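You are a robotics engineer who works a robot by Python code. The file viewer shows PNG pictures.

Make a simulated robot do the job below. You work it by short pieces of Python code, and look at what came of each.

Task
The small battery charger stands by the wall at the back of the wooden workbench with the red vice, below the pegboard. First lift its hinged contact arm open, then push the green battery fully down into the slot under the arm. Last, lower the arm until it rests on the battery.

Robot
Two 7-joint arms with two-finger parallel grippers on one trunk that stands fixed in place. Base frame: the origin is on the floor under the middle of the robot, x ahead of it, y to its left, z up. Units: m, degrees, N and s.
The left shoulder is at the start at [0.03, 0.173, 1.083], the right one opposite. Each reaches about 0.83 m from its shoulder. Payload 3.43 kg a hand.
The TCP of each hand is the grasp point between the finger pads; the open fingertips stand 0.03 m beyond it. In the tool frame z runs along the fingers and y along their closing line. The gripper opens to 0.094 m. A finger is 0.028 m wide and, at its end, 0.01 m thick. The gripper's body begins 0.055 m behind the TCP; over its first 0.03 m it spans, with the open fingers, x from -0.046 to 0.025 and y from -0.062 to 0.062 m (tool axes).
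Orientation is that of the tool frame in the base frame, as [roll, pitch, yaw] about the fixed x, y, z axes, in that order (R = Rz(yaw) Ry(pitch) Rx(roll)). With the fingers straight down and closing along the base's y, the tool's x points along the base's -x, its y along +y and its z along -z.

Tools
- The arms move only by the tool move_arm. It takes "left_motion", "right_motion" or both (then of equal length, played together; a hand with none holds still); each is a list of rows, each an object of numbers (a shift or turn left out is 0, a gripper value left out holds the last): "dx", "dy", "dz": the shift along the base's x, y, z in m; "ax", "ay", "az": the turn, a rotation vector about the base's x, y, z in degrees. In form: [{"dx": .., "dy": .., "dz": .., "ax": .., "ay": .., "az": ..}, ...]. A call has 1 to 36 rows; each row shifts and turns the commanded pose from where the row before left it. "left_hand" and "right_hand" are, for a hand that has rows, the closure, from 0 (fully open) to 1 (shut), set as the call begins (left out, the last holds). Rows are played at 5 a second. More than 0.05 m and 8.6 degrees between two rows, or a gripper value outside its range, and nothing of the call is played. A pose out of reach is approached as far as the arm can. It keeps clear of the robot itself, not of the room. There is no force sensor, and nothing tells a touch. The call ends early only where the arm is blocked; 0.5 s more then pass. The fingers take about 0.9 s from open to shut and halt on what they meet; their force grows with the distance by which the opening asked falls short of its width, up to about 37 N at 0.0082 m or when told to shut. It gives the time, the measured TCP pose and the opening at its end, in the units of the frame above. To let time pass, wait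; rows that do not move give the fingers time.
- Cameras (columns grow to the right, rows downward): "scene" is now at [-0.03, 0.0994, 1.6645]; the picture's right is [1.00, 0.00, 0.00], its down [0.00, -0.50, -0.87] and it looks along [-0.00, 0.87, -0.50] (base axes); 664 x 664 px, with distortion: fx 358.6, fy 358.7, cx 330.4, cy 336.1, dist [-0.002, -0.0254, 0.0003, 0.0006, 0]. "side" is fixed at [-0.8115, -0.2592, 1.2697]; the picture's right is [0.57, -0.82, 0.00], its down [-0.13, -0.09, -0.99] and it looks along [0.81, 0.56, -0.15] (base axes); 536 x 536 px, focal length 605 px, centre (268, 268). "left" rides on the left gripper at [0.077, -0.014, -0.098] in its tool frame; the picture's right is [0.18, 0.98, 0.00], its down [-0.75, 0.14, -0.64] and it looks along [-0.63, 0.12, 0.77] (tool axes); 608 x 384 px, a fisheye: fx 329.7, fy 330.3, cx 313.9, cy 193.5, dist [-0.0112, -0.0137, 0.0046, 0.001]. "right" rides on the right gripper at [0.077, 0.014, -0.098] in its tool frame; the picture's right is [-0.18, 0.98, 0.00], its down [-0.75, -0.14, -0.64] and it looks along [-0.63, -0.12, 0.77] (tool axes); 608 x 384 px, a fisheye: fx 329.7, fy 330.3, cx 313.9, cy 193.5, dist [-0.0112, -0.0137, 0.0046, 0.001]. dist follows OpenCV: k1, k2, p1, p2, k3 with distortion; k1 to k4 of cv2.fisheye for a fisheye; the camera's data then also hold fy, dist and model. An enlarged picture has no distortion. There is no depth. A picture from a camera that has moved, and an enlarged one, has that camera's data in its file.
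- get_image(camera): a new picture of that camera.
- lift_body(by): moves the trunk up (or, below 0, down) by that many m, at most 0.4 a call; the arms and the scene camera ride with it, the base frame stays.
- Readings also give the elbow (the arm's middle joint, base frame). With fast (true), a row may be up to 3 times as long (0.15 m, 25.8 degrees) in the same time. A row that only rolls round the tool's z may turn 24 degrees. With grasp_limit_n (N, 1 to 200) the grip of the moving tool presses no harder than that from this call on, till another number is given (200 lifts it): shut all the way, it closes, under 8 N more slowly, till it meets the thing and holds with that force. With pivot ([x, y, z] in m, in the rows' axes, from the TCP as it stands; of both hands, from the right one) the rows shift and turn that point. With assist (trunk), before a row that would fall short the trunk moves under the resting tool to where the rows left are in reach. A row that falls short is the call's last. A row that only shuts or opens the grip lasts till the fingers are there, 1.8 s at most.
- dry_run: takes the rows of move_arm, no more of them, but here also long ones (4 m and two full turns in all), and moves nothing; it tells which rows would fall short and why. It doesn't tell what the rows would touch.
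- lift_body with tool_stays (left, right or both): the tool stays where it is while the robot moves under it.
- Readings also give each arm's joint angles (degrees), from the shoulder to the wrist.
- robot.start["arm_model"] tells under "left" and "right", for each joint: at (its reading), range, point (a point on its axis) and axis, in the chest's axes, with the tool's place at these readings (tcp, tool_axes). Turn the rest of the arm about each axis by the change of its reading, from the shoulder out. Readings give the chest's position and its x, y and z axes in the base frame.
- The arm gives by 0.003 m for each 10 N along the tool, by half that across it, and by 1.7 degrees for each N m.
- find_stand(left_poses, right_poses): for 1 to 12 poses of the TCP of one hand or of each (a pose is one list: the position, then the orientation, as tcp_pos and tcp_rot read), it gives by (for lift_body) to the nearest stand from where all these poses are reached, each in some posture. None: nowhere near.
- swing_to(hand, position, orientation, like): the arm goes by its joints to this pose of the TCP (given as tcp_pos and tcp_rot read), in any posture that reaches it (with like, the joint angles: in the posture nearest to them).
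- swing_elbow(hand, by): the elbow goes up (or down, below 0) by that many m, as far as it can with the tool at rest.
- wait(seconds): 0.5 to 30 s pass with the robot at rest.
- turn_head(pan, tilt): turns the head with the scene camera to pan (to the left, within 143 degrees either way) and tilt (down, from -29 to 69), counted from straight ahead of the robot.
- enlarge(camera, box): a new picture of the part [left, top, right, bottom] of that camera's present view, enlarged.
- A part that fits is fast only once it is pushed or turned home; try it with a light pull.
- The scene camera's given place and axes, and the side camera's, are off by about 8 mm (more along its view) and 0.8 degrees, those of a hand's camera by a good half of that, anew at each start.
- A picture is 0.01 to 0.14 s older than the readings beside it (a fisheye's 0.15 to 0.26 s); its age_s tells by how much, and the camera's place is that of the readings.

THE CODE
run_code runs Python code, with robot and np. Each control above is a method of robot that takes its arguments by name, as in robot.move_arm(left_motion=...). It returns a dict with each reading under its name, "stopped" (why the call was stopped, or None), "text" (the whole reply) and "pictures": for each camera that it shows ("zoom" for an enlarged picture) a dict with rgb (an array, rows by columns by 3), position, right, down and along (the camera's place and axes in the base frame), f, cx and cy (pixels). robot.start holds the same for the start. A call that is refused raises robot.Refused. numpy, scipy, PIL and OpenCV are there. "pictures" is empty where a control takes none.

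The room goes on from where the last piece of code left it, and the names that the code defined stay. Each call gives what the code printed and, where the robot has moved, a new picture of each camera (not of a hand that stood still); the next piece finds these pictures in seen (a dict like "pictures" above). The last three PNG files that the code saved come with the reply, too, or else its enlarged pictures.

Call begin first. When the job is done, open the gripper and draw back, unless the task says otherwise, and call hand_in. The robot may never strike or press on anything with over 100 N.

Request:
begin()

```text
The code runs in /workdir/runs/start0.
t: 0.0
left_tcp_pos: [0.3659, 0.461, 1.1776]
left_tcp_rot: [180.0, 0.3, 179.9]
left_finger_gap: 0.0941
left_joint angles: [24.2, 8.8, -2.7, 75.1, -17.4, 86.8, -27.4]
left_elbow: [0.105, 0.3113, 1.3648]
right_tcp_pos: [0.4235, 0.0731, 1.1587]
right_tcp_rot: [180.0, 0.0, -179.9]
right_finger_gap: 0.0939
right_joint angles: [-41.9, 36.0, -3.5, 72.5, -13.5, 84.5, 41.6]
right_elbow: [0.1935, -0.1196, 1.3598]
trunk travel left (down, up): [-0.2, 0.21]
chest position: [0.0008, 0.0002, 1.0834]
chest axes: [[1.0, 0.0004, 0.0], [-0.0004, 1.0, 0.0], [0.0, 0.0, 1.0]]
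head pan, tilt: [90.0, 30.0]
at 0 s; pictures: scene, right, left, side
```

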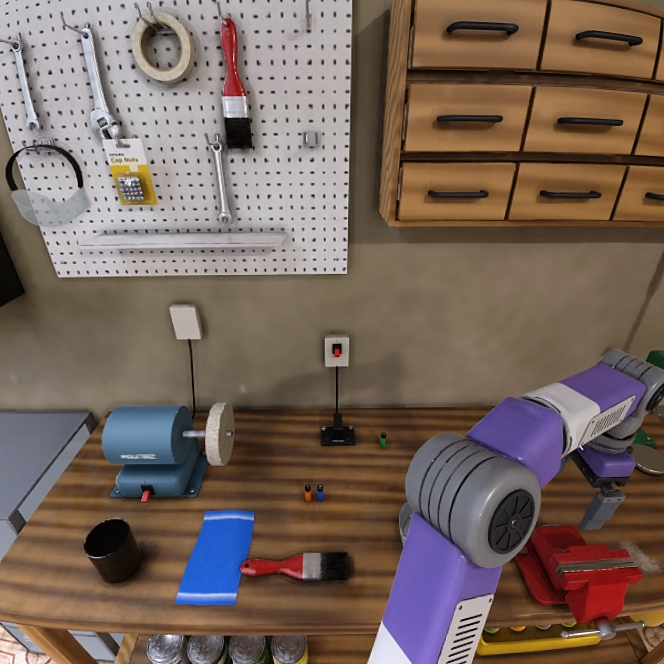

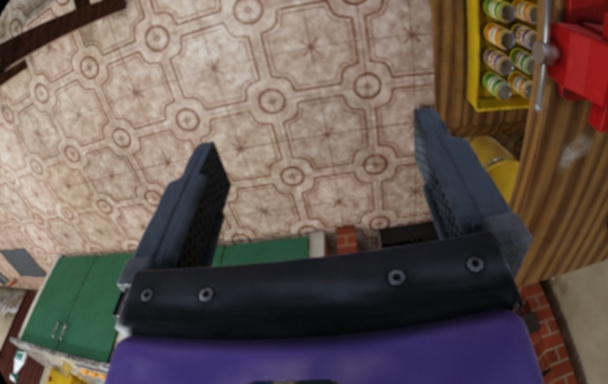

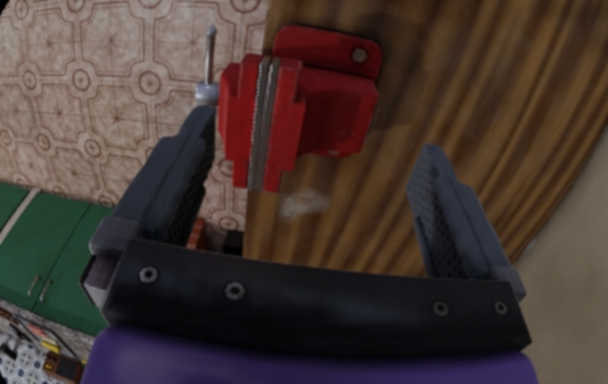

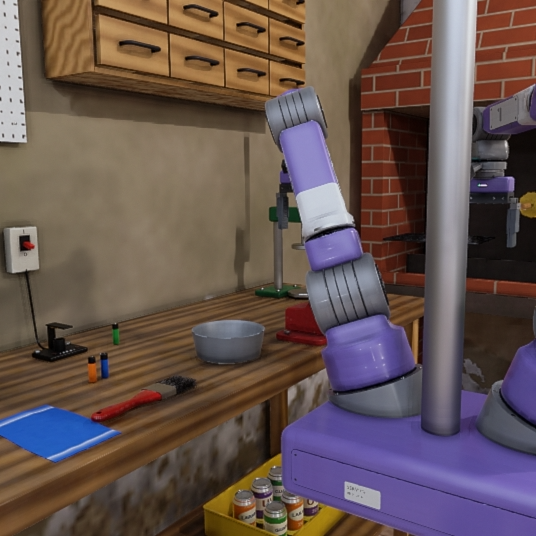

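```python
print(robot.start["arm_model"])
print({k:v for k,v in robot.start.items() if k not in('pictures','arm_model','text')})
r=robot.enlarge(camera="scene", box=[300,390,410,500]); z1=r['pictures']['zoom']; print({k:v for k,v in z1.items() if k!='rgb'})
r=robot.enlarge(camera="side", box=[20,295,130,405]); z2=r['pictures']['zoom']; print({k:v for k,v in z2.items() if k!='rgb'})
```

```text
{'left': {'at': [24.2, 8.75, -2.75, 75.09, -17.35, 86.82, -27.4], 'range': [[-129.0, 129.0], [-84.0, 118.0], [-147.0, 147.0], [2.0, 147.0], [-164.0, 164.0], [-115.0, 115.0], [-172.0, 172.0]], 'point': [[0.03, 0.1192, -0.1485], [0.03, 0.1734, 0.0], [0.0434, 0.2119, 0.0877], [0.106, 0.3147, 0.2819], [0.1872, 0.3687, 0.3107], [0.3667, 0.4615, 0.2999], [0.3669, 0.4615, 0.2299]], 'axis': [[0.0, 0.3429, 0.9394], [-0.4099, 0.8568, -0.3128], [-0.1388, -0.3975, -0.9071], [-0.4526, 0.8401, -0.2989], [-0.8869, -0.4589, 0.0531], [-0.4596, 0.8881, -0.0011], [-0.0026, -0.0001, 1.0]], 'slides': [False, False, False, False, False, False, False], 'tcp': [0.3672, 0.4615, 0.0949], 'tool_axes': [[-1.0, 0.0007, -0.0026], [0.0007, 1.0, 0.0001], [0.0026, 0.0001, -1.0]]}, 'right': {'at': [-41.93, 36.01, -3.52, 72.54, -13.48, 84.5, 41.65], 'range': [[-129.0, 129.0], [-84.0, 118.0], [-147.0, 147.0], [2.0, 147.0], [-164.0, 164.0], [-115.0, 115.0], [-172.0, 172.0]], 'point': [[0.03, -0.1192, -0.1485], [0.03, -0.1734, 0.0], [0.0723, -0.1646, 0.0865], [0.1938, -0.1203, 0.2749], [0.2726, -0.0612, 0.3001], [0.423, 0.0728, 0.2807], [0.423, 0.0728, 0.2107]], 'axis': [[0.0, 0.3429, -0.9394], [-0.6683, 0.6988, 0.2551], [0.4374, 0.0917, 0.8946], [-0.6301, 0.741, 0.2321], [0.7433, 0.6621, -0.0959], [-0.6651, 0.7467, 0.0001], [-0.0002, 0.0, -1.0]], 'slides': [False, False, False, False, False, False, False], 'tcp': [0.423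, 0.0728, 0.0757], 'tool_axes': [[-1.0, -0.0008, 0.0002], [-0.0008, 1.0, 0.0], [-0.0002, 0.0, -1.0]]}}
{'stopped': None, 't': 0.0, 'left_tcp_pos': [0.3659, 0.461, 1.1776], 'left_tcp_rot': [180.0, 0.3, 179.9], 'left_finger_gap': 0.0941, 'left_joint angles': [24.2, 8.8, -2.7, 75.1, -17.4, 86.8, -27.4], 'left_elbow': [0.105, 0.3113, 1.3648], 'right_tcp_pos': [0.4235, 0.0731, 1.1587], 'right_tcp_rot': [180.0, 0.0, -179.9], 'right_finger_gap': 0.0939, 'right_joint angles': [-41.9, 36.0, -3.5, 72.5, -13.5, 84.5, 41.6], 'right_elbow': [0.1935, -0.1196, 1.3598], 'trunk travel left (down, up)': [-0.2, 0.21], 'chest position': [0.0008, 0.0002, 1.0834], 'chest axes': [[1.0, 0.0004, 0.0], [-0.0004, 1.0, 0.0], [0.0, 0.0, 1.0]], 'head pan, tilt': [90.0, 30.0]}
{'position': array([-0.03  ,  0.0994,  1.6645]), 'right': array([1.e+00, 3.e-04, 0.e+00]), 'down': array([ 2.000e-04, -5.005e-01, -8.657e-01]), 'along': array([-3.000e-04,  8.657e-01, -5.005e-01]), 'f': 2158.4, 'cx': 183.9, 'cy': -324.1, 'age_s': 0.025}
{'position': array([-0.8115, -0.2592,  1.2697]), 'right': array([ 0.5702, -0.8215,  0.    ]), 'down': array([-0.1269, -0.0881, -0.988 ]), 'along': array([ 0.8116,  0.5634, -0.1545]), 'f': 2947.2, 'cx': 1208.4, 'cy': -131.6, 'age_s': 0.06}
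at 0 s; pictures: 002_zoom.png, 003_zoom.png
```

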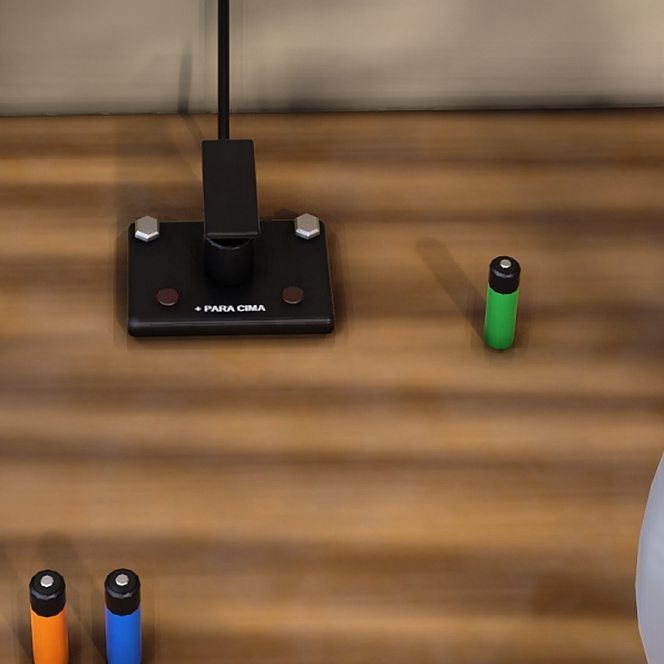

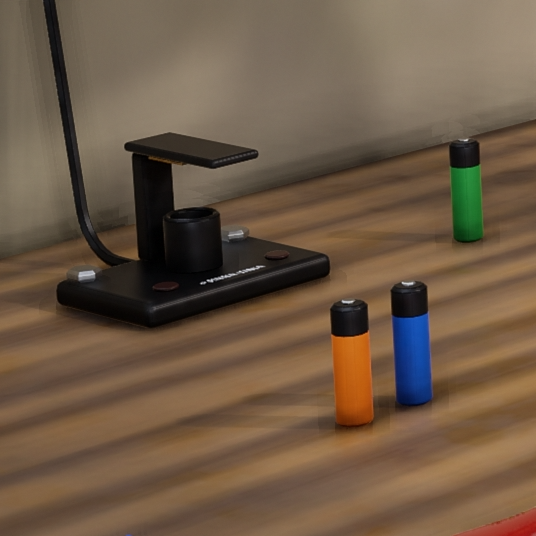

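```python
import cv2
from scipy.spatial.transform import Rotation as Ro
from PIL import Image
def ray(p,u,v):
    f=p['f']; fy=p.get('fy',f)
    x=(u-p['cx'])/f; y=(v-p['cy'])/fy
    if 'dist' in p and p['dist'] is not None:
        K=np.array([[f,0,p['cx']],[0,fy,p['cy']],[0,0,1.]])
        pt=np.array([[[u,v]]],float); D=np.array(p['dist'],float)
        if len(D)==4: x,y=cv2.fisheye.undistortPoints(pt,K,D)[0,0]
        else: x,y=cv2.undistortPoints(pt,K,D)[0,0]
    d=x*np.array(p['right'])+y*np.array(p['down'])+np.array(p['along'])
    return np.array(p['position']),d/np.linalg.norm(d)
def tri(*rs):
    A=np.zeros((3,3));b=np.zeros(3)
    for o,d in rs:
        M=np.eye(3)-np.outer(d,d);A+=M;b+=M@o
    x=np.linalg.solve(A,b)
    return x.round(4),[round(float(np.linalg.norm(np.cross(x-o,d))),4) for o,d in rs]
def onz(r,z):
    o,d=r; return (o+d*(z-o[2])/d[2]).round(4)
def proj(p,X):
    X=np.array(X,float)-p['position']; c=np.array([X@p['right'],X@p['down'],X@p['along']])
    f=p['f']; fy=p.get('fy',f)
    if 'dist' in p and p['dist'] is not None:
        K=np.array([[f,0,p['cx']],[0,fy,p['cy']],[0,0,1.]]);D=np.array(p['dist'],float)
        if len(D)==4: return cv2.fisheye.projectPoints(c.reshape(1,1,3),np.zeros(3),np.zeros(3),K,D)[0].ravel()
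        return cv2.projectPoints(c.reshape(1,1,3),np.zeros(3),np.zeros(3),K,D)[0].ravel()
    return np.array([p['cx']+f*c[0]/c[2],p['cy']+fy*c[1]/c[2]])
for n,a,b in [('green top',(505,264),(464,141)),('green bot',(499,341),(468,238)),('orange top',(47,580),(348,301)),('blue top',(122,579),(408,284)),
  ('boltL',(147,226),(81,272)),('boltR',(307,223),(235,230)),('ledL',(167,297),(166,286)),('ledR',(292,295),(277,255)),
  ('arm FL',(205,234),(213,160)),('arm FR',(259,233),(258,151)),('arm BL',(202,141),(125,143)),('arm BR',(253,140),(170,133))]:
    print(n,tri(ray(z1,*a),ray(z2,*b)))
print({k:v for k,v in robot.start['pictures']['left'].items() if k!='rgb'})
```

```text
green top (array([0.1217, 0.8312, 0.9211]), [0.0039, 0.0039])
green bot (array([0.1219, 0.8305, 0.8723]), [0.0032, 0.0032])
orange top (array([-0.0836,  0.6616,  0.9222]), [0.0019, 0.0019])
blue top (array([-0.0536,  0.6621,  0.9217]), [0.0022, 0.0022])
boltL (array([-0.0472,  0.893 ,  0.8861]), [0.0027, 0.0027])
boltR (array([0.0334, 0.8918, 0.8877]), [0.0041, 0.0041])
ledL (array([-0.0367,  0.8463,  0.8851]), [0.003, 0.003])
ledR (array([0.0236, 0.8476, 0.8848]), [0.0033, 0.0033])
arm FL (array([-0.019 ,  0.8317,  0.941 ]), [0.0026, 0.0026])
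arm FR (array([0.0061, 0.8335, 0.9397]), [0.0028, 0.0028])
arm BL (array([-0.0198,  0.8948,  0.9401]), [0.003, 0.003])
arm BR (array([0.0051, 0.8962, 0.9394]), [0.003, 0.003])
{'position': array([0.29  , 0.4478, 1.2757]), 'right': array([-1.827e-01,  9.832e-01, -5.000e-04]), 'down': array([0.7514, 0.1399, 0.6449]), 'along': array([ 0.6342,  0.1175, -0.7642]), 'f': 329.7, 'cx': 313.9, 'cy': 193.5, 'fy': 330.3, 'dist': array([-0.0112, -0.0137,  0.0046,  0.001 ]), 'model': 'fisheye', 'age_s': 0.172}
at 0 s; pictures: none, as the robot has not moved
```

```python
from scipy.optimize import least_squares
AM=robot.start['arm_model']['left']
def fk(q,chest=np.array([0.0008,0.0002,1.0834]),pts=False):
    R=np.eye(3);p=np.zeros(3);P=[]
    for i in range(7):
        a=np.array(AM['axis'][i]);a/=np.linalg.norm(a);c=np.array(AM['point'][i])
        P.append(R@c+p+chest)
        Ri=Ro.from_rotvec(a*np.radians(q[i]-AM['at'][i])).as_matrix()
        p=p+R@(c-Ri@c);R=R@Ri
    T=R@np.array(AM['tcp'])+p+chest; Rt=R@np.array(AM['tool_axes']).T
    return (T,Rt,np.array(P)) if pts else (T,Rt)
lo,hi=np.array(AM['range']).T
def Rtool(t,up=False,yaw=0):
    s,c=np.sin(np.radians(t)),np.cos(np.radians(t))
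    z=np.array([0,s,-c]);x=np.array([0,c,s])*(1 if up else -1)
    return Ro.from_euler('z',yaw,degrees=True).as_matrix()@np.array([x,np.cross(z,x),z]).T
def eul(R): return Ro.from_matrix(R).as_euler('xyz',degrees=True).round(2).tolist()
def ik(P,R,q0,chest=np.array([0.0008,0.0002,1.0834]),w=1e-4):
    def f(q):
        T,Rt=fk(q,chest); return np.r_[(T-P)*10,Ro.from_matrix(Rt@R.T).as_rotvec(),w*(q-q0)]
    s=least_squares(f,np.clip(q0,lo+3,hi-3),bounds=(lo+2,hi-2)); return s.x.round(1),np.linalg.norm(s.fun[:6]).round(4)
q0=np.array(AM['at'])
for up in (False,True):
  for t in (20,30,40,50,60,75):
    for P in ([-0.007,0.86,0.925],[0.122,0.83,0.91]):
        R=Rtool(t,up)
        q,e=ik(np.array(P),R,np.array([80,30,0,50,0,60,0 if not up else -150.]))
        print(up,t,P,q,e,fk(q,pts=True)[2][3].round(2))
```

```text
False 20 [-0.007, 0.86, 0.925] [93.9 53.1  0.2 28.6  2.7 58.4 -4.4] 0.0001 [0.01 0.49 1.14]
False 20 [0.122, 0.83, 0.91] [78.  44.9 -5.8 49.  -2.6 46.6 10.5] 0.0 [0.08 0.48 1.19]
False 30 [-0.007, 0.86, 0.925] [94.5 42.4  1.1 53.6  4.2 34.1 -6.4] 0.0 [0.01 0.48 1.2 ]
False 30 [0.122, 0.83, 0.91] [ 74.3  39.  -10.5  64.9  -3.3  27.1  12.8] 0.0001 [0.09 0.46 1.22]
False 40 [-0.007, 0.86, 0.925] [97.3 38.1  5.6 67.2  3.  15.  -7.3] 0.0001 [0.01 0.46 1.22]
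False 40 [0.122, 0.83, 0.91] [ 67.7  36.9 -19.5  75.9   1.1   9.4  12.2] 0.0001 [0.1  0.45 1.24]
False 50 [-0.007, 0.86, 0.925] [100.6  36.7  10.1  76.4  -4.5  -2.5  -1.9] 0.0001 [-0.    0.46  1.23]
False 50 [0.122, 0.83, 0.91] [ 64.   36.8 -23.4  83.8  12.8  -7.4   2.6] 0.0001 [0.11 0.45 1.24]
False 60 [-0.007, 0.86, 0.925] [ 97.9  36.9   5.4  82.5  -8.8 -19.3   4.5] 0.0001 [0.   0.46 1.23]
False 60 [0.122, 0.83, 0.91] [ 68.1  37.1 -16.1  88.9  17.1 -24.5  -4.5] 0.0001 [0.1  0.45 1.23]
False 75 [-0.007, 0.86, 0.925] [ 94.3  40.9  -0.2  86.3  -6.5 -42.5   5.3] 0.0001 [0.01 0.47 1.21]
False 75 [0.122, 0.83, 0.91] [ 72.2  41.3  -9.9  91.9  14.7 -47.6  -4.3] 0.0001 [0.1  0.46 1.21]
True 20 [-0.007, 0.86, 0.925] [ 107.4   59.9   63.5   29.1  -59.8   64.9 -170. ] 0.0016 [-0.02  0.49  1.13]
True 20 [0.122, 0.83, 0.91] [  80.4   44.8   -0.2   49.1   -8.2   46.8 -167. ] 0.0 [0.07 0.48 1.19]
True 30 [-0.007, 0.86, 0.925] [ 107.    44.7   28.7   53.7  -27.5   36.  -170. ] 0.0001 [-0.03  0.47  1.19]
True 30 [0.122, 0.83, 0.91] [  78.3   38.7   -3.2   65.   -12.6   27.4 -161.3] 0.0 [0.08 0.46 1.22]
True 40 [-0.007, 0.86, 0.925] [ 104.1   38.9   17.7   67.2  -20.3   15.7 -170. ] 0.0001 [-0.01  0.46  1.22]
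True 40 [0.122, 0.83, 0.91] [  70.7   36.4  -14.4   75.9  -13.6    9.6 -155.4] 0.0001 [0.09 0.45 1.24]
True 50 [-0.007, 0.86, 0.925] [  99.4   36.5    8.3   76.4  -19.2   -2.7 -166.4] 0.0001 [-0.    0.46  1.23]
True 50 [0.122, 0.83, 0.91] [  61.2   37.6  -27.8   83.8   -0.6   -7.2 -161.8] 0.0001 [0.12 0.44 1.24]
True 60 [-0.007, 0.86, 0.925] [  91.6   36.9   -4.2   82.5  -15.6  -20.2 -163.7] 0.0001 [0.02 0.46 1.23]
True 60 [0.122, 0.83, 0.91] [  59.7   39.2  -28.8   88.9    9.5  -23.1 -170. ] 0.0001 [0.13 0.45 1.23]
True 75 [-0.007, 0.86, 0.925] [  87.5   41.3  -10.3   86.3   -6.8  -43.1 -167.8] 0.0001 [0.03 0.47 1.21]
True 75 [0.122, 0.83, 0.91] [  58.5   44.8  -30.4   91.9   14.4  -44.9 -170. ] 0.0001 [0.15 0.45 1.2 ]
at 0 s; pictures: none, as the robot has not moved
```

```python
S=dict(robot.start)
def pose():
    return np.array(S['left_tcp_pos']),Ro.from_euler('xyz',S['left_tcp_rot'],degrees=True).as_matrix()
def upd(r):
    global S
    S=r
    print('t',r['t'],r['left_tcp_pos'],r['left_tcp_rot'],'gap',r['left_finger_gap'],'q',r['left_joint angles'],'stop',r['stopped'])
    return r
def mkrows(P0,R0,P,R,step=0.03,astep=6):
    d=np.array(P)-P0; rv=Ro.from_matrix(R@R0.T).as_rotvec(degrees=True)
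    n=max(1,int(np.ceil(max(np.linalg.norm(d)/step,np.linalg.norm(rv)/astep))))
    return [dict(dx=d[0]/n,dy=d[1]/n,dz=d[2]/n,ax=rv[0]/n,ay=rv[1]/n,az=rv[2]/n) for _ in range(n)]
def go(P,R=None,step=0.03,astep=6,dry=False,**kw):
    P0,R0=pose()
    rows=mkrows(P0,R0,P,R0 if R is None else R,step,astep)
    if dry: print(robot.dry_run(left_motion=rows)['text']); return
    for i in range(0,len(rows),36):
        r=upd(robot.move_arm(left_motion=rows[i:i+36],**kw))
        if r['stopped']: break
    return r
go([0.0,0.70,1.10],Rtool(30),dry=True)
```

```text
every row is in reach
at 0 s; pictures: scene, side
```

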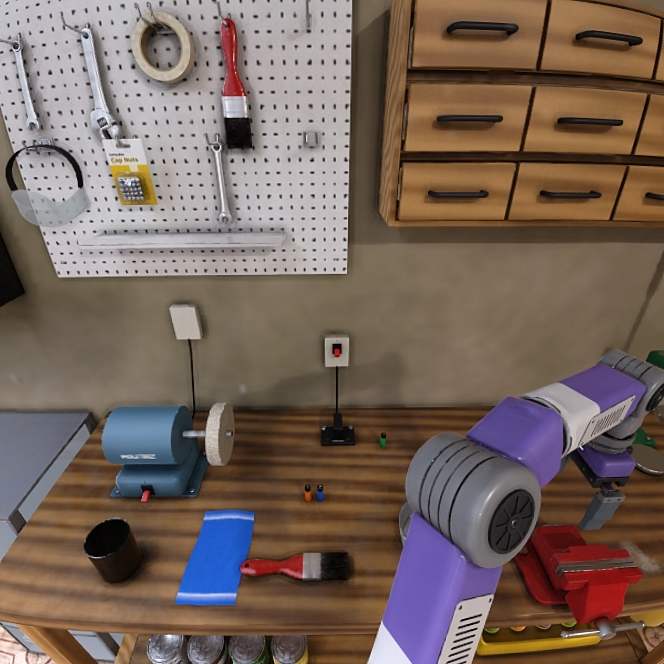

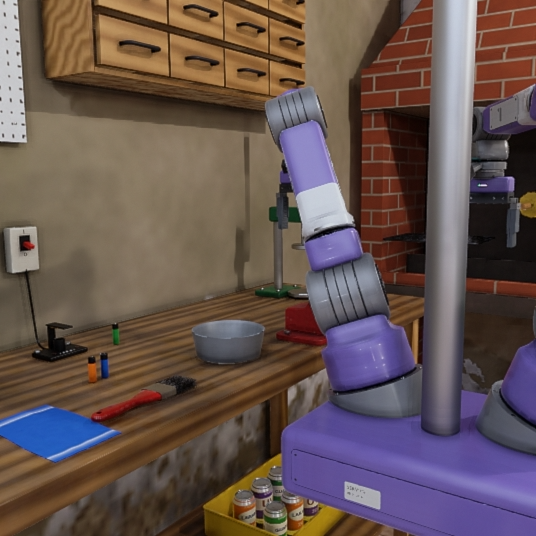

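```python
go([0.0,0.70,1.10],Rtool(30))
r=go([0.0,0.77,0.99],Rtool(25))
```

```text
t 3.7 [0.0008, 0.6986, 1.1046] [179.9, 29.9, -90.2] gap 0.0941 q [51.5, -0.7, -42.9, 95.6, 5.4, 35.1, -7.7] stop None
t 5.2 [0.0015, 0.771, 0.9873] [-180.0, 25.0, -90.0] gap 0.0941 q [67.7, 25.3, -37.8, 80.2, 33.7, 37.1, -25.9] stop None
at 5 s; pictures: scene, left, side
```

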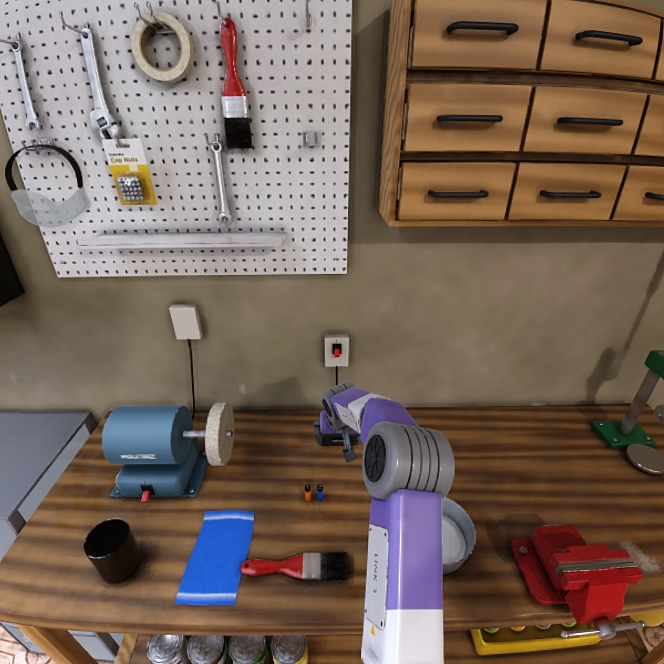

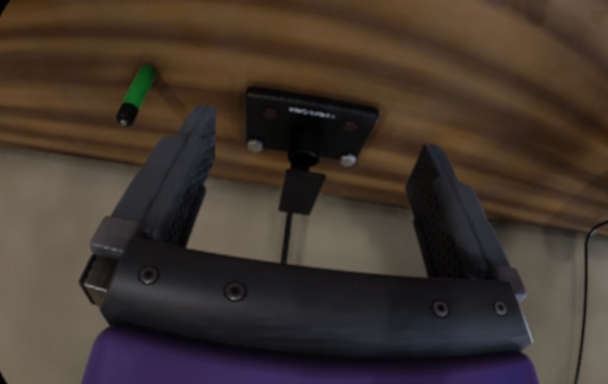

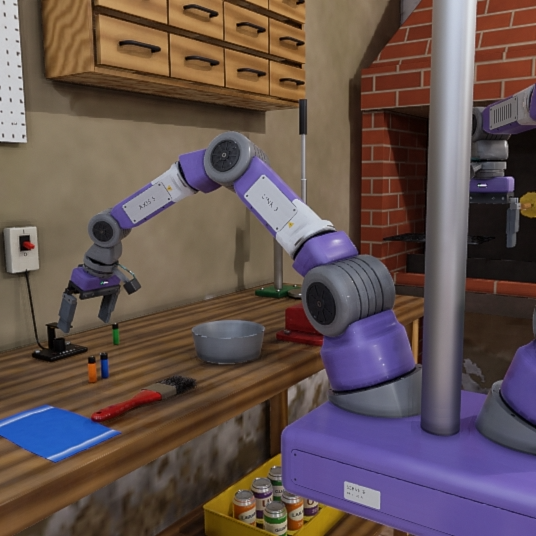

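```python
upd(robot.wait(seconds=1))
V={}
def zoom(cam,box,name):
    p=robot.enlarge(camera=cam,box=box)['pictures']['zoom']; V[name]=p; p['tcp']=pose(); 
    print(name,p['rgb'].shape,{k:v for k,v in p.items() if k not in('rgb','tcp')}); return p
zoom('left',[230,70,390,230],'a1');zoom('left',[80,40,190,150],'a2');zoom('side',[20,260,140,380],'a3');
```

```text
t 6.2 [0.0014, 0.7718, 0.9884] [179.9, 25.0, -89.9] gap 0.0941 q [67.6, 25.1, -37.8, 80.4, 33.7, 37.0, -25.9] stop None
a1 (608, 608, 3) {'position': array([0.0151, 0.6616, 1.0444]), 'right': array([-0.983 , -0.1671, -0.0767]), 'down': array([-0.1401,  0.4104,  0.9011]), 'along': array([-0.119 ,  0.8965, -0.4268]), 'f': 1165.1, 'cx': 319.5, 'cy': 472.5, 'age_s': 0.181}
a2 (608, 608, 3) {'position': array([0.0151, 0.6616, 1.0444]), 'right': array([-0.983 , -0.1671, -0.0767]), 'down': array([-0.1401,  0.4104,  0.9011]), 'along': array([-0.119 ,  0.8965, -0.4268]), 'f': 1060.7, 'cx': 1030.1, 'cy': 715.2, 'age_s': 0.181}
a3 (536, 536, 3) {'position': array([-0.8115, -0.2592,  1.2697]), 'right': array([ 0.5702, -0.8215,  0.    ]), 'down': array([-0.1269, -0.0881, -0.988 ]), 'along': array([ 0.8116,  0.5634, -0.1545]), 'f': 2701.6, 'cx': 1107.7, 'cy': 35.7, 'age_s': 0.069}
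at 6 s; pictures: scene, side, 010_zoom.png, 011_zoom.png, 012_zoom.png
```

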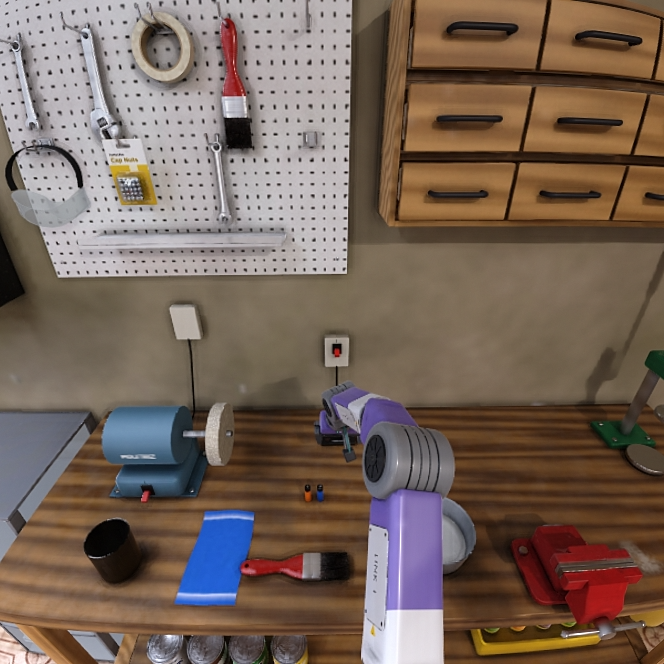

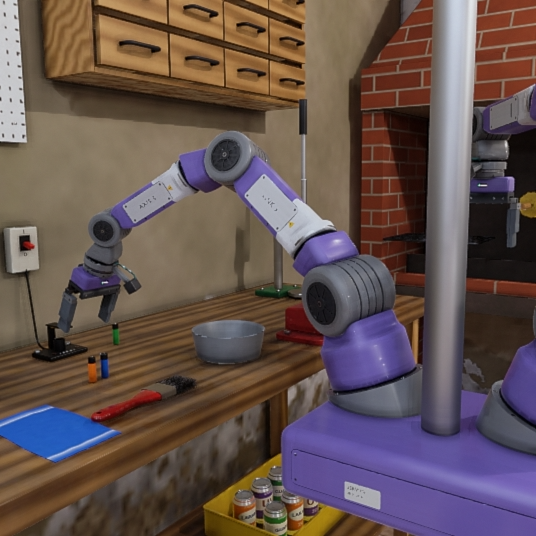

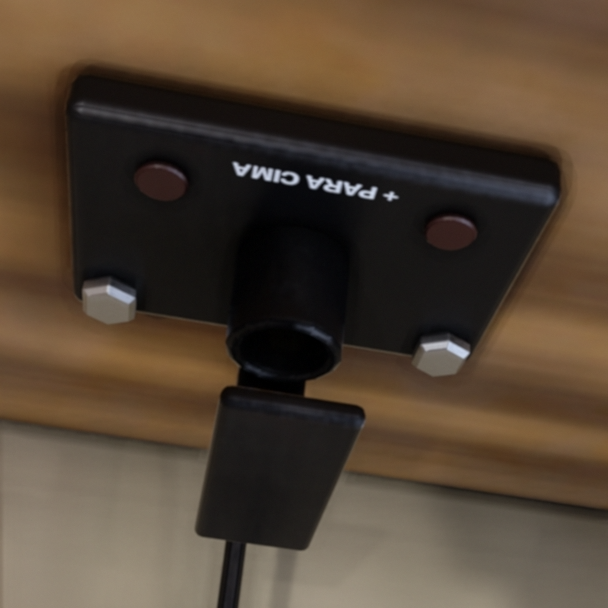

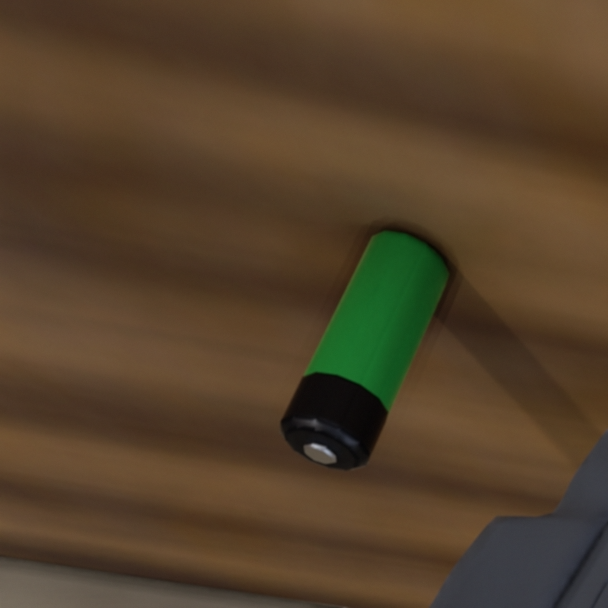

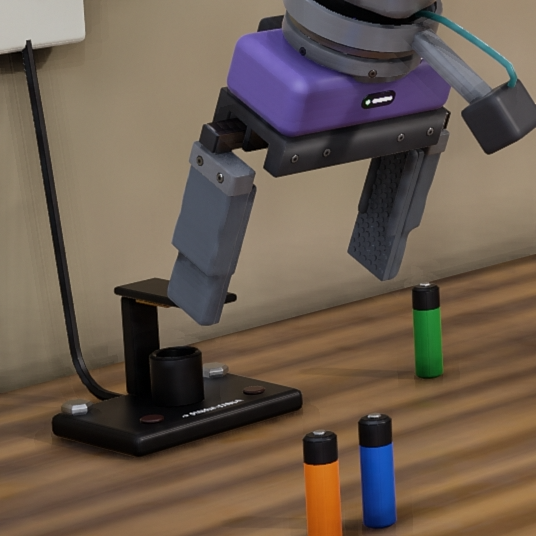

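```python
def look(X,name,half=80):
    p=robot.get_image(camera='left')['pictures']['left']; u,v=proj(p,X); u=int(np.clip(u,half,608-half)); v=int(np.clip(v,half,384-half))
    return zoom('left',[u-half,v-half,u+half,v+half],name)
go([0.075,0.79,0.985],Rtool(25,yaw=35)); upd(robot.wait(seconds=0.7))
look([-0.007,0.86,0.905],'b1'); look([0.122,0.831,0.9],'b2',55); zoom('side',[30,260,170,400],'b3');
```

```text
t 7.8 [0.0729, 0.7881, 0.9818] [-179.8, 25.1, -54.8] gap 0.0941 q [47.6, 40.3, -60.4, 66.6, 24.9, 48.4, 30.9] stop None
t 8.5 [0.0726, 0.7877, 0.9819] [-179.8, 25.0, -55.0] gap 0.0941 q [47.6, 40.3, -60.3, 66.7, 24.9, 48.3, 30.7] stop None
b1 (608, 608, 3) {'position': array([0.1482, 0.7052, 1.0395]), 'right': array([-0.7097, -0.7   , -0.0797]), 'down': array([-0.3527,  0.2551,  0.9003]), 'along': array([-0.6098,  0.667 , -0.4279]), 'f': 1170.1, 'cx': 244.0, 'cy': 442.6, 'age_s': 0.178}
b2 (608, 608, 3) {'position': array([0.1482, 0.7052, 1.0395]), 'right': array([-0.7097, -0.7   , -0.0797]), 'down': array([-0.3527,  0.2551,  0.9003]), 'along': array([-0.6098,  0.667 , -0.4279]), 'f': 1252.0, 'cx': 797.4, 'cy': 934.5, 'age_s': 0.178}
b3 (536, 536, 3) {'position': array([-0.8115, -0.2592,  1.2697]), 'right': array([ 0.5702, -0.8215,  0.    ]), 'down': array([-0.1269, -0.0881, -0.988 ]), 'along': array([ 0.8116,  0.5634, -0.1545]), 'f': 2315.7, 'cx': 911.2, 'cy': 30.6, 'age_s': 0.066}
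at 8 s; pictures: scene, left, side, 017_zoom.png, 019_zoom.png, 020_zoom.png
```

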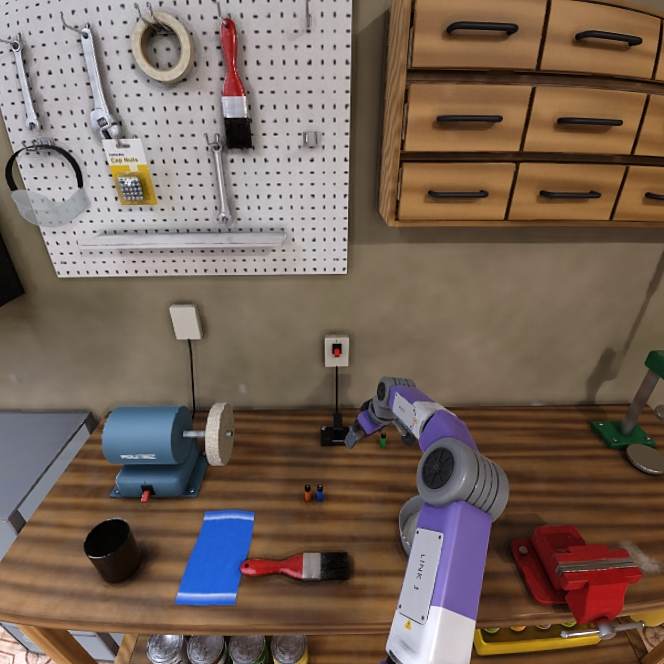

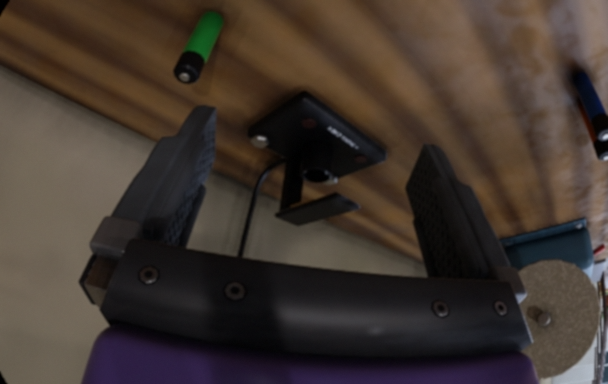

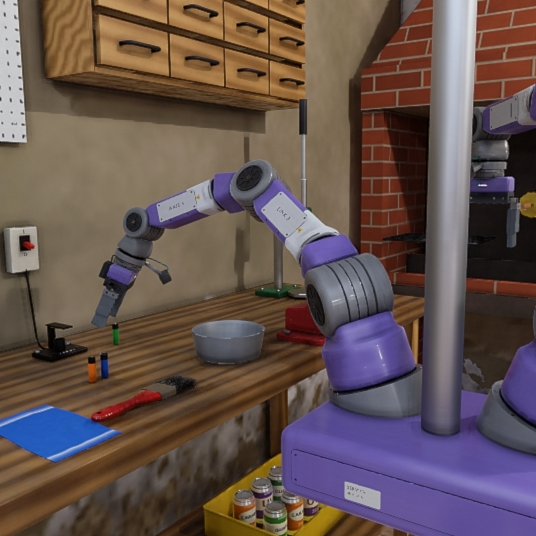

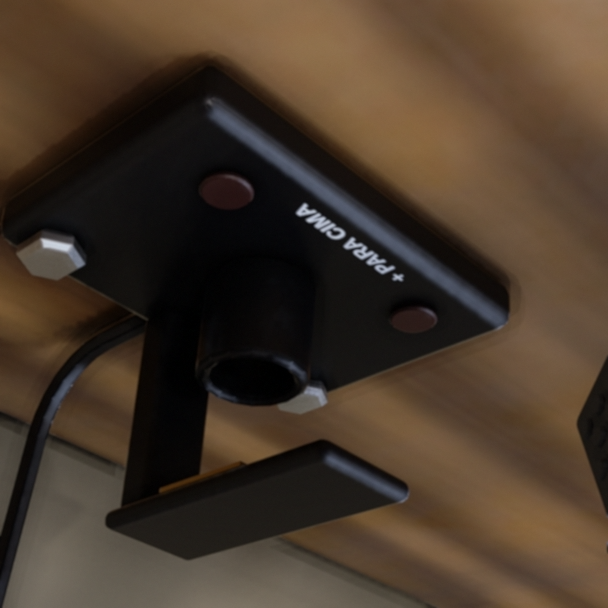

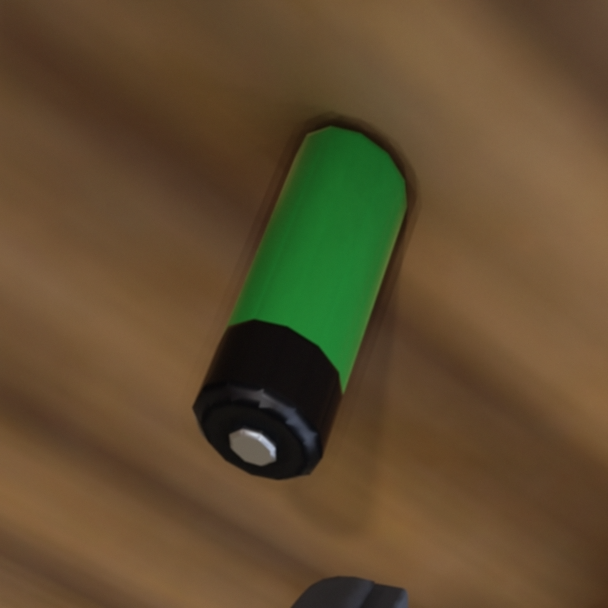

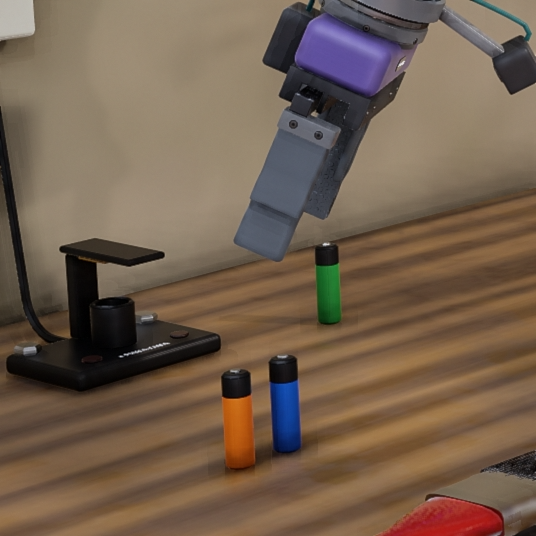

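```python
go([0.0,0.77,1.01],Rtool(25,yaw=0))
go([-0.06,0.79,0.985],Rtool(25,yaw=-35)); upd(robot.wait(seconds=0.7))
look([-0.007,0.86,0.905],'c1'); look([0.122,0.831,0.9],'c2',55); zoom('side',[0,260,140,400],'c3');
```

```text
t 10.1 [0.0006, 0.7733, 1.0108] [179.8, 25.3, -90.0] gap 0.0941 q [66.8, 23.7, -38.9, 78.4, 31.3, 39.9, -23.6] stop None
t 11.7 [-0.0606, 0.7882, 0.9854] [-179.5, 24.9, -125.1] gap 0.0941 q [94.5, 33.6, -21.5, 61.2, 45.5, 58.9, -71.6] stop None
t 12.4 [-0.0607, 0.7883, 0.9854] [-179.5, 24.8, -124.9] gap 0.0941 q [94.4, 33.6, -21.5, 61.3, 45.5, 58.8, -71.5] stop None
c1 (608, 608, 3) {'position': array([-0.1132,  0.6899,  1.0424]), 'right': array([-0.9001,  0.4277, -0.0839]), 'down': array([0.1174, 0.4233, 0.8984]), 'along': array([ 0.4197,  0.7987, -0.4312]), 'f': 1151.3, 'cx': 367.1, 'cy': 511.4, 'age_s': 0.183}
c2 (608, 608, 3) {'position': array([-0.1132,  0.6899,  1.0424]), 'right': array([-0.9001,  0.4277, -0.0839]), 'down': array([0.1174, 0.4233, 0.8984]), 'along': array([ 0.4197,  0.7987, -0.4312]), 'f': 1308.5, 'cx': 1017.6, 'cy': 525.1, 'age_s': 0.183}
c3 (536, 536, 3) {'position': array([-0.8115, -0.2592,  1.2697]), 'right': array([ 0.5702, -0.8215,  0.    ]), 'down': array([-0.1269, -0.0881, -0.988 ]), 'along': array([ 0.8116,  0.5634, -0.1545]), 'f': 2315.7, 'cx': 1026.1, 'cy': 30.6, 'age_s': 0.105}
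at 12 s; pictures: scene, left, side, 026_zoom.png, 028_zoom.png, 029_zoom.png
```

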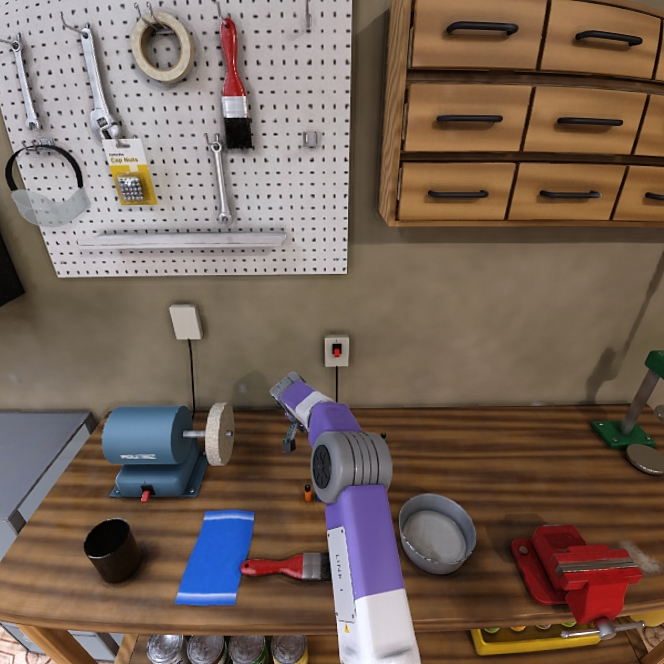

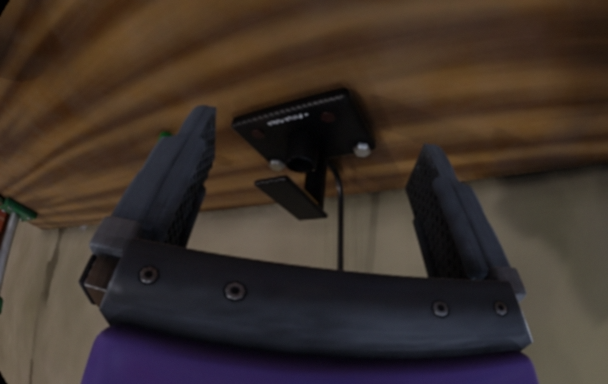

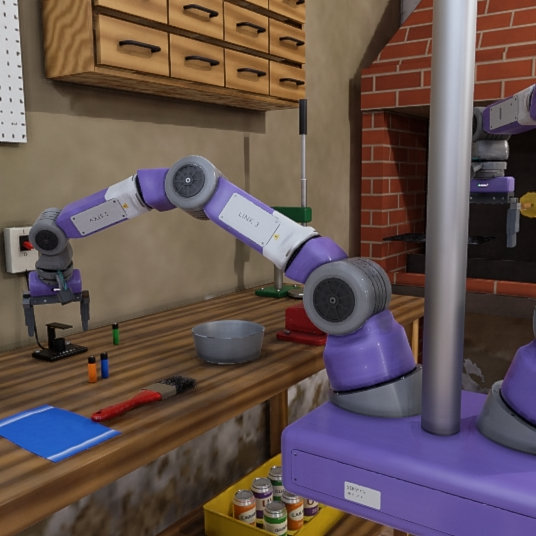

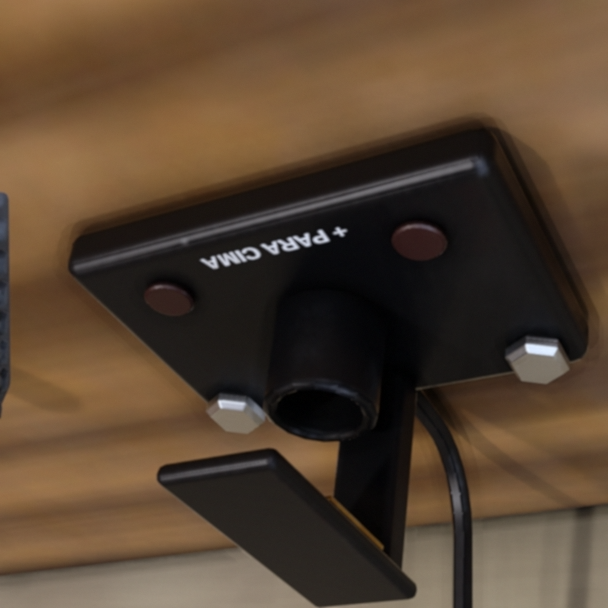

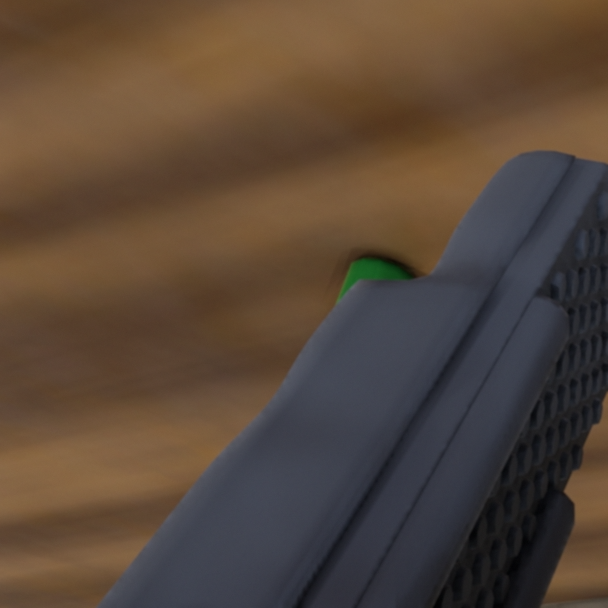

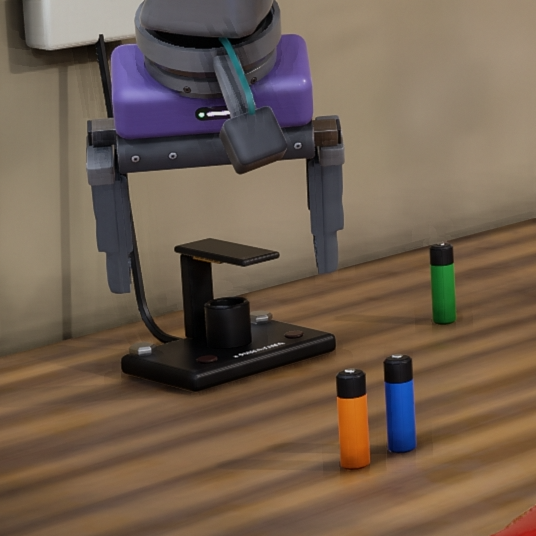

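```python
go([0.0,0.77,1.01],Rtool(25,yaw=0))
go([0.03,0.805,1.01],Rtool(12,yaw=0)); upd(robot.wait(seconds=0.7))
look([-0.007,0.86,0.905],'d1'); look([0.122,0.831,0.9],'d2',55); zoom('side',[20,260,160,400],'d3');
```

```text
t 14.2 [0.0004, 0.7716, 1.0097] [179.8, 24.9, -89.9] gap 0.0941 q [67.2, 23.3, -38.0, 78.9, 30.2, 39.6, -22.9] stop None
t 15.4 [0.031, 0.8048, 1.0106] [179.9, 11.8, -90.2] gap 0.0941 q [75.1, 40.3, -37.8, 42.8, 29.7, 70.9, -10.8] stop None
t 16.1 [0.0309, 0.8049, 1.0106] [179.9, 11.9, -90.2] gap 0.0941 q [75.1, 40.3, -37.8, 42.8, 29.7, 70.8, -10.9] stop None
d1 (608, 608, 3) {'position': array([0.046 , 0.7104, 1.0906]), 'right': array([-0.9828, -0.1806, -0.0387]), 'down': array([-0.1421,  0.6058,  0.7828]), 'along': array([-0.1179,  0.7749, -0.6211]), 'f': 1113.7, 'cx': 135.2, 'cy': 552.6, 'age_s': 0.189}
d2 (608, 608, 3) {'position': array([0.046 , 0.7104, 1.0906]), 'right': array([-0.9828, -0.1806, -0.0387]), 'down': array([-0.1421,  0.6058,  0.7828]), 'along': array([-0.1179,  0.7749, -0.6211]), 'f': 1237.2, 'cx': 898.6, 'cy': 883.1, 'age_s': 0.189}
d3 (536, 536, 3) {'position': array([-0.8115, -0.2592,  1.2697]), 'right': array([ 0.5702, -0.8215,  0.    ]), 'down': array([-0.1269, -0.0881, -0.988 ]), 'along': array([ 0.8116,  0.5634, -0.1545]), 'f': 2315.7, 'cx': 949.5, 'cy': 30.6, 'age_s': 0.077}
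at 16 s; pictures: scene, left, side, 035_zoom.png, 037_zoom.png, 038_zoom.png
```

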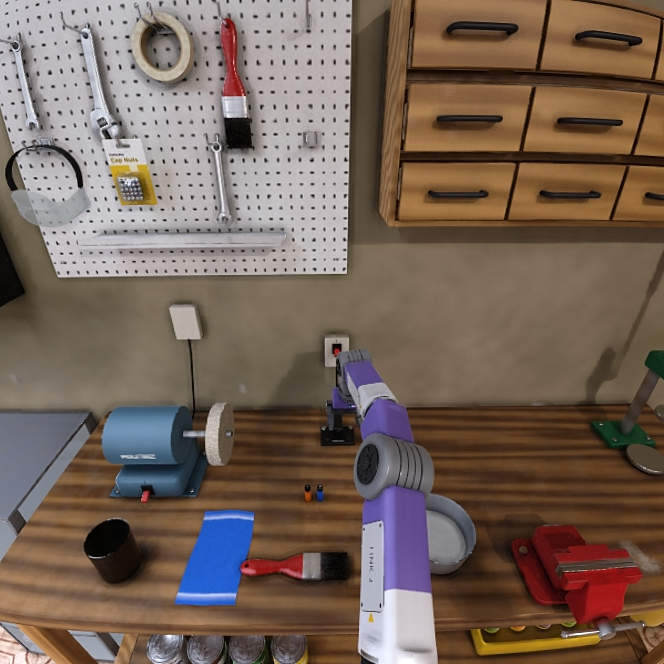

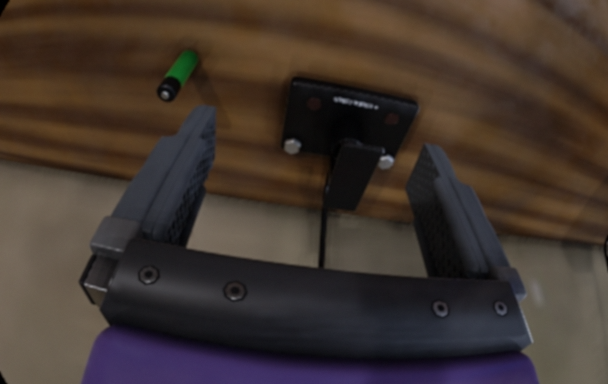

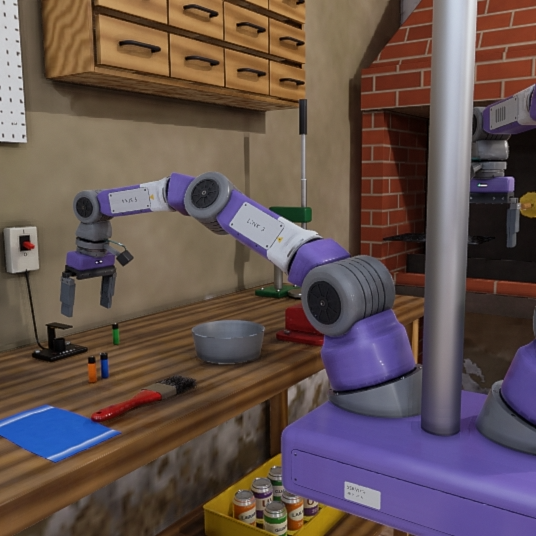

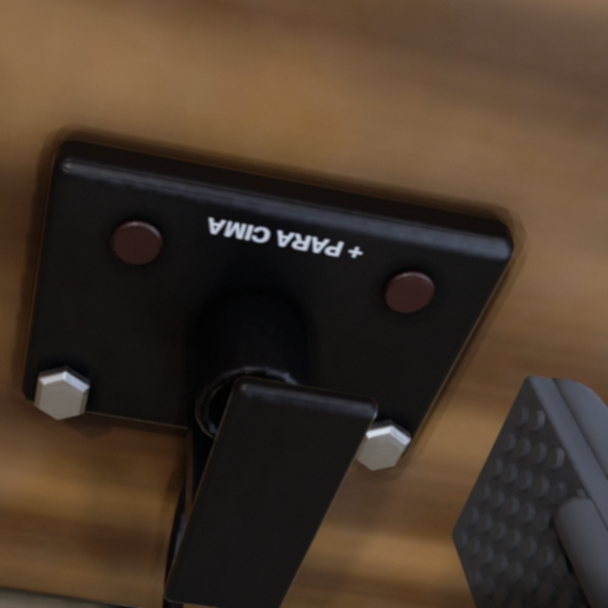

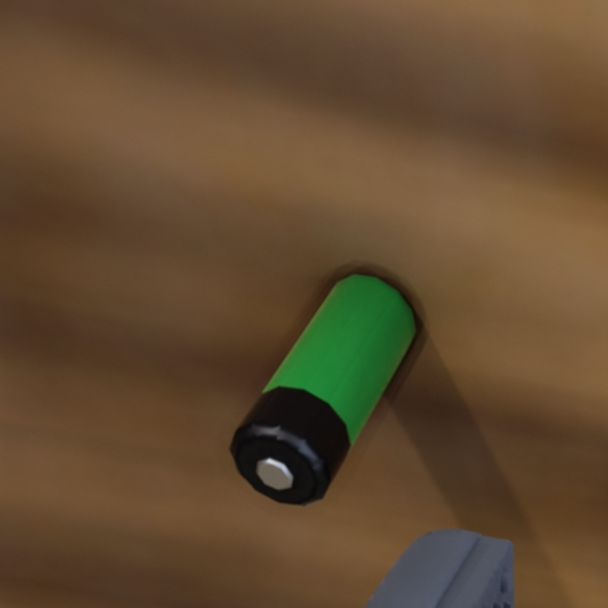

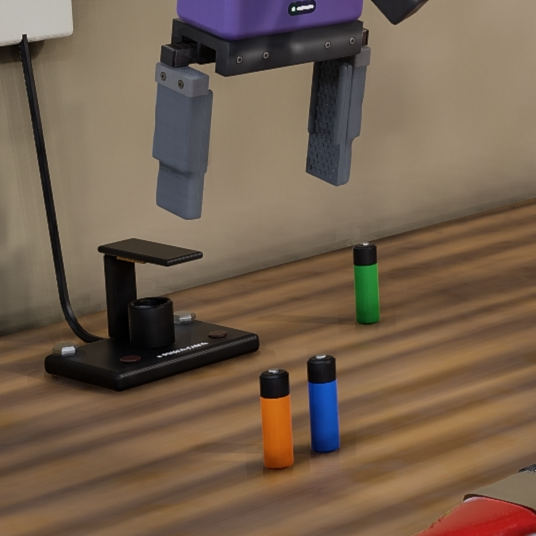

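```python
V['z1']=z1;V['z2']=z2
obs={'a1':dict(ledR=(161,182),ledL=(451,233),boltR=(108,304),boltL=(441,359),plus=(391,197),sock=(285,351),FR=(222,395),FL=(364,413),BR=(196,533),BL=(305,549)),
'b1':dict(ledR=(226,191),ledL=(414,319),boltR=(50,260),boltL=(303,402),plus=(398,277),sock=(252,377),FR=(327,452),FL=(408,494),BR=(107,523),BL=(187,559)),
'c1':dict(ledR=(169,299),ledL=(419,242),boltR=(236,417),boltL=(538,364),plus=(340,233),sock=(321,411),FR=(159,475),FL=(274,458),BR=(315,605),BL=(415,595)),
'd1':dict(ledR=(137,243),ledL=(409,292),boltR=(62,397),boltL=(381,449),plus=(355,253),FR=(238,383),FL=(376,405)),
'a2':dict(g=(320,454)),'b2':dict(g=(253,447)),'d2':dict(g=(274,474)),
'z1':dict(g=(505,264),boltL=(147,226),boltR=(307,223),ledL=(167,297),ledR=(292,295),FL=(205,234),FR=(259,233),BL=(202,141),BR=(253,140),plus=(198,309),o=(47,580),b=(122,579)),
'z2':dict(g=(464,140),boltL=(81,271),boltR=(235,229),ledL=(166,285),ledR=(277,254),FL=(213,160),FR=(258,151),BL=(125,143),BR=(170,133),plus=(203,283),sock=(192,213),o=(348,301),b=(408,284))}
known=[('d3',(-.014,.057,.03),(156,206)),('d3',(.014,.057,.03),(188,220)),('d3',(-.014,-.047,.03),(306,172)),('d3',(.014,-.047,.03),(339,185)),
('b3',(-.014,.057,.03),(233,243)),('b3',(.014,.057,.03),(277,262)),('a3',(-.014,.057,.03),(167,299)),('a3',(.014,.057,.03),(203,326)),('a3',(-.014,-.047,.03),(348,254)),('a3',(.014,-.047,.03),(385,280))]
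def kind(p):
    if np.linalg.norm(p['position']-z2['position'])<0.01: return 1
    if p['position'][2]>1.4: return 2
    return 0
def corr(p,c):
    k=kind(p); d=c[6*k:6*k+6]; A=np.array([p['right'],p['down'],p['along']]).T
    A2=A@Ro.from_rotvec(d[3:]).as_matrix(); q=dict(p); q['position']=p['position']+A@d[:3]; q['right'],q['down'],q['along']=A2.T; return q
def solve():
    global names,CAL,PT
    names=sorted({n for o in obs.values() for n in o})
    X0=np.array([tri(*[ray(V[v],*o[n]) for v,o in obs.items() if n in o])[0] for n in names])
    sig=np.r_[[.003]*3,[np.radians(.4)]*3,[.006]*3,[np.radians(.6)]*3,[.006]*3,[np.radians(.6)]*3]
    def f(x):
        c=x[:18];X=x[18:].reshape(-1,3);r=[c/sig]
        for v,o in obs.items():
            p=corr(V[v],c)
            for n,uv in o.items(): r.append((proj(p,X[names.index(n)])-uv)/(4 if n in('FR','FL','BR','BL') else 2))
        for v,t,uv in known:
            P,R=V[v]['tcp']; r.append((proj(corr(V[v],c),P+R@np.array(t))-uv)/2)
        return np.concatenate(r)
    s=least_squares(f,np.r_[np.zeros(18),X0.ravel()],x_scale=0.001)
    CAL=s.x[:18];PT=dict(zip(names,s.x[18:].reshape(-1,3)))
    sd=np.sqrt(np.diag(np.linalg.inv(s.jac.T@s.jac)))[18:].reshape(-1,3)
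    print('rms',np.sqrt(np.mean(s.fun[18:]**2)),np.abs(s.fun).max());print(CAL.reshape(3,6).round(4))
    for n,d in zip(names,sd): print(n,PT[n].round(4),d.round(4))
    print(s.fun[-2*len(known):].round(1))
solve()
```

```text
rms 0.7012883693230624 1.9909957630499093
[[-0.0001 -0.0006 -0.002   0.0052 -0.0102  0.0051]
 [-0.0009  0.      0.0038  0.004   0.0003  0.0121]
 [ 0.0027 -0.0006 -0.0057  0.007   0.0085  0.0138]]
BL [-0.0123  0.9013  0.948 ] [0.0006 0.0011 0.0009]
BR [0.0123 0.9004 0.948 ] [0.0006 0.001  0.0009]
FL [-0.013   0.8372  0.9473] [0.0005 0.0007 0.0008]
FR [0.0116 0.8367 0.9476] [0.0005 0.0007 0.0008]
b [-0.0496  0.6654  0.9287] [0.0012 0.0016 0.0012]
boltL [-0.0409  0.8969  0.896 ] [0.0005 0.0006 0.0007]
boltR [0.0399 0.8963 0.8954] [0.0004 0.0005 0.0007]
g [0.1276 0.8316 0.9301] [0.0005 0.0006 0.0008]
ledL [-0.031   0.8515  0.8935] [0.0004 0.0005 0.0007]
ledR [0.0294 0.851  0.8931] [0.0004 0.0004 0.0007]
o [-0.0796  0.6652  0.9293] [0.0012 0.0016 0.0012]
plus [-0.0166  0.8447  0.8924] [0.0004 0.0004 0.0007]
sock [-7.000e-04  8.717e-01  9.157e-01] [0.0004 0.0005 0.0007]
[ 0.1 -0.3  0.1  0.8 -0.4  0.1 -1.1  1.  -0.2  0.8  1.1  1.3  0.7 -2.
  0.9  0.7 -0.4 -1.3 -1.   0.6]
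at 16 s; pictures: none, as the robot has not moved
```

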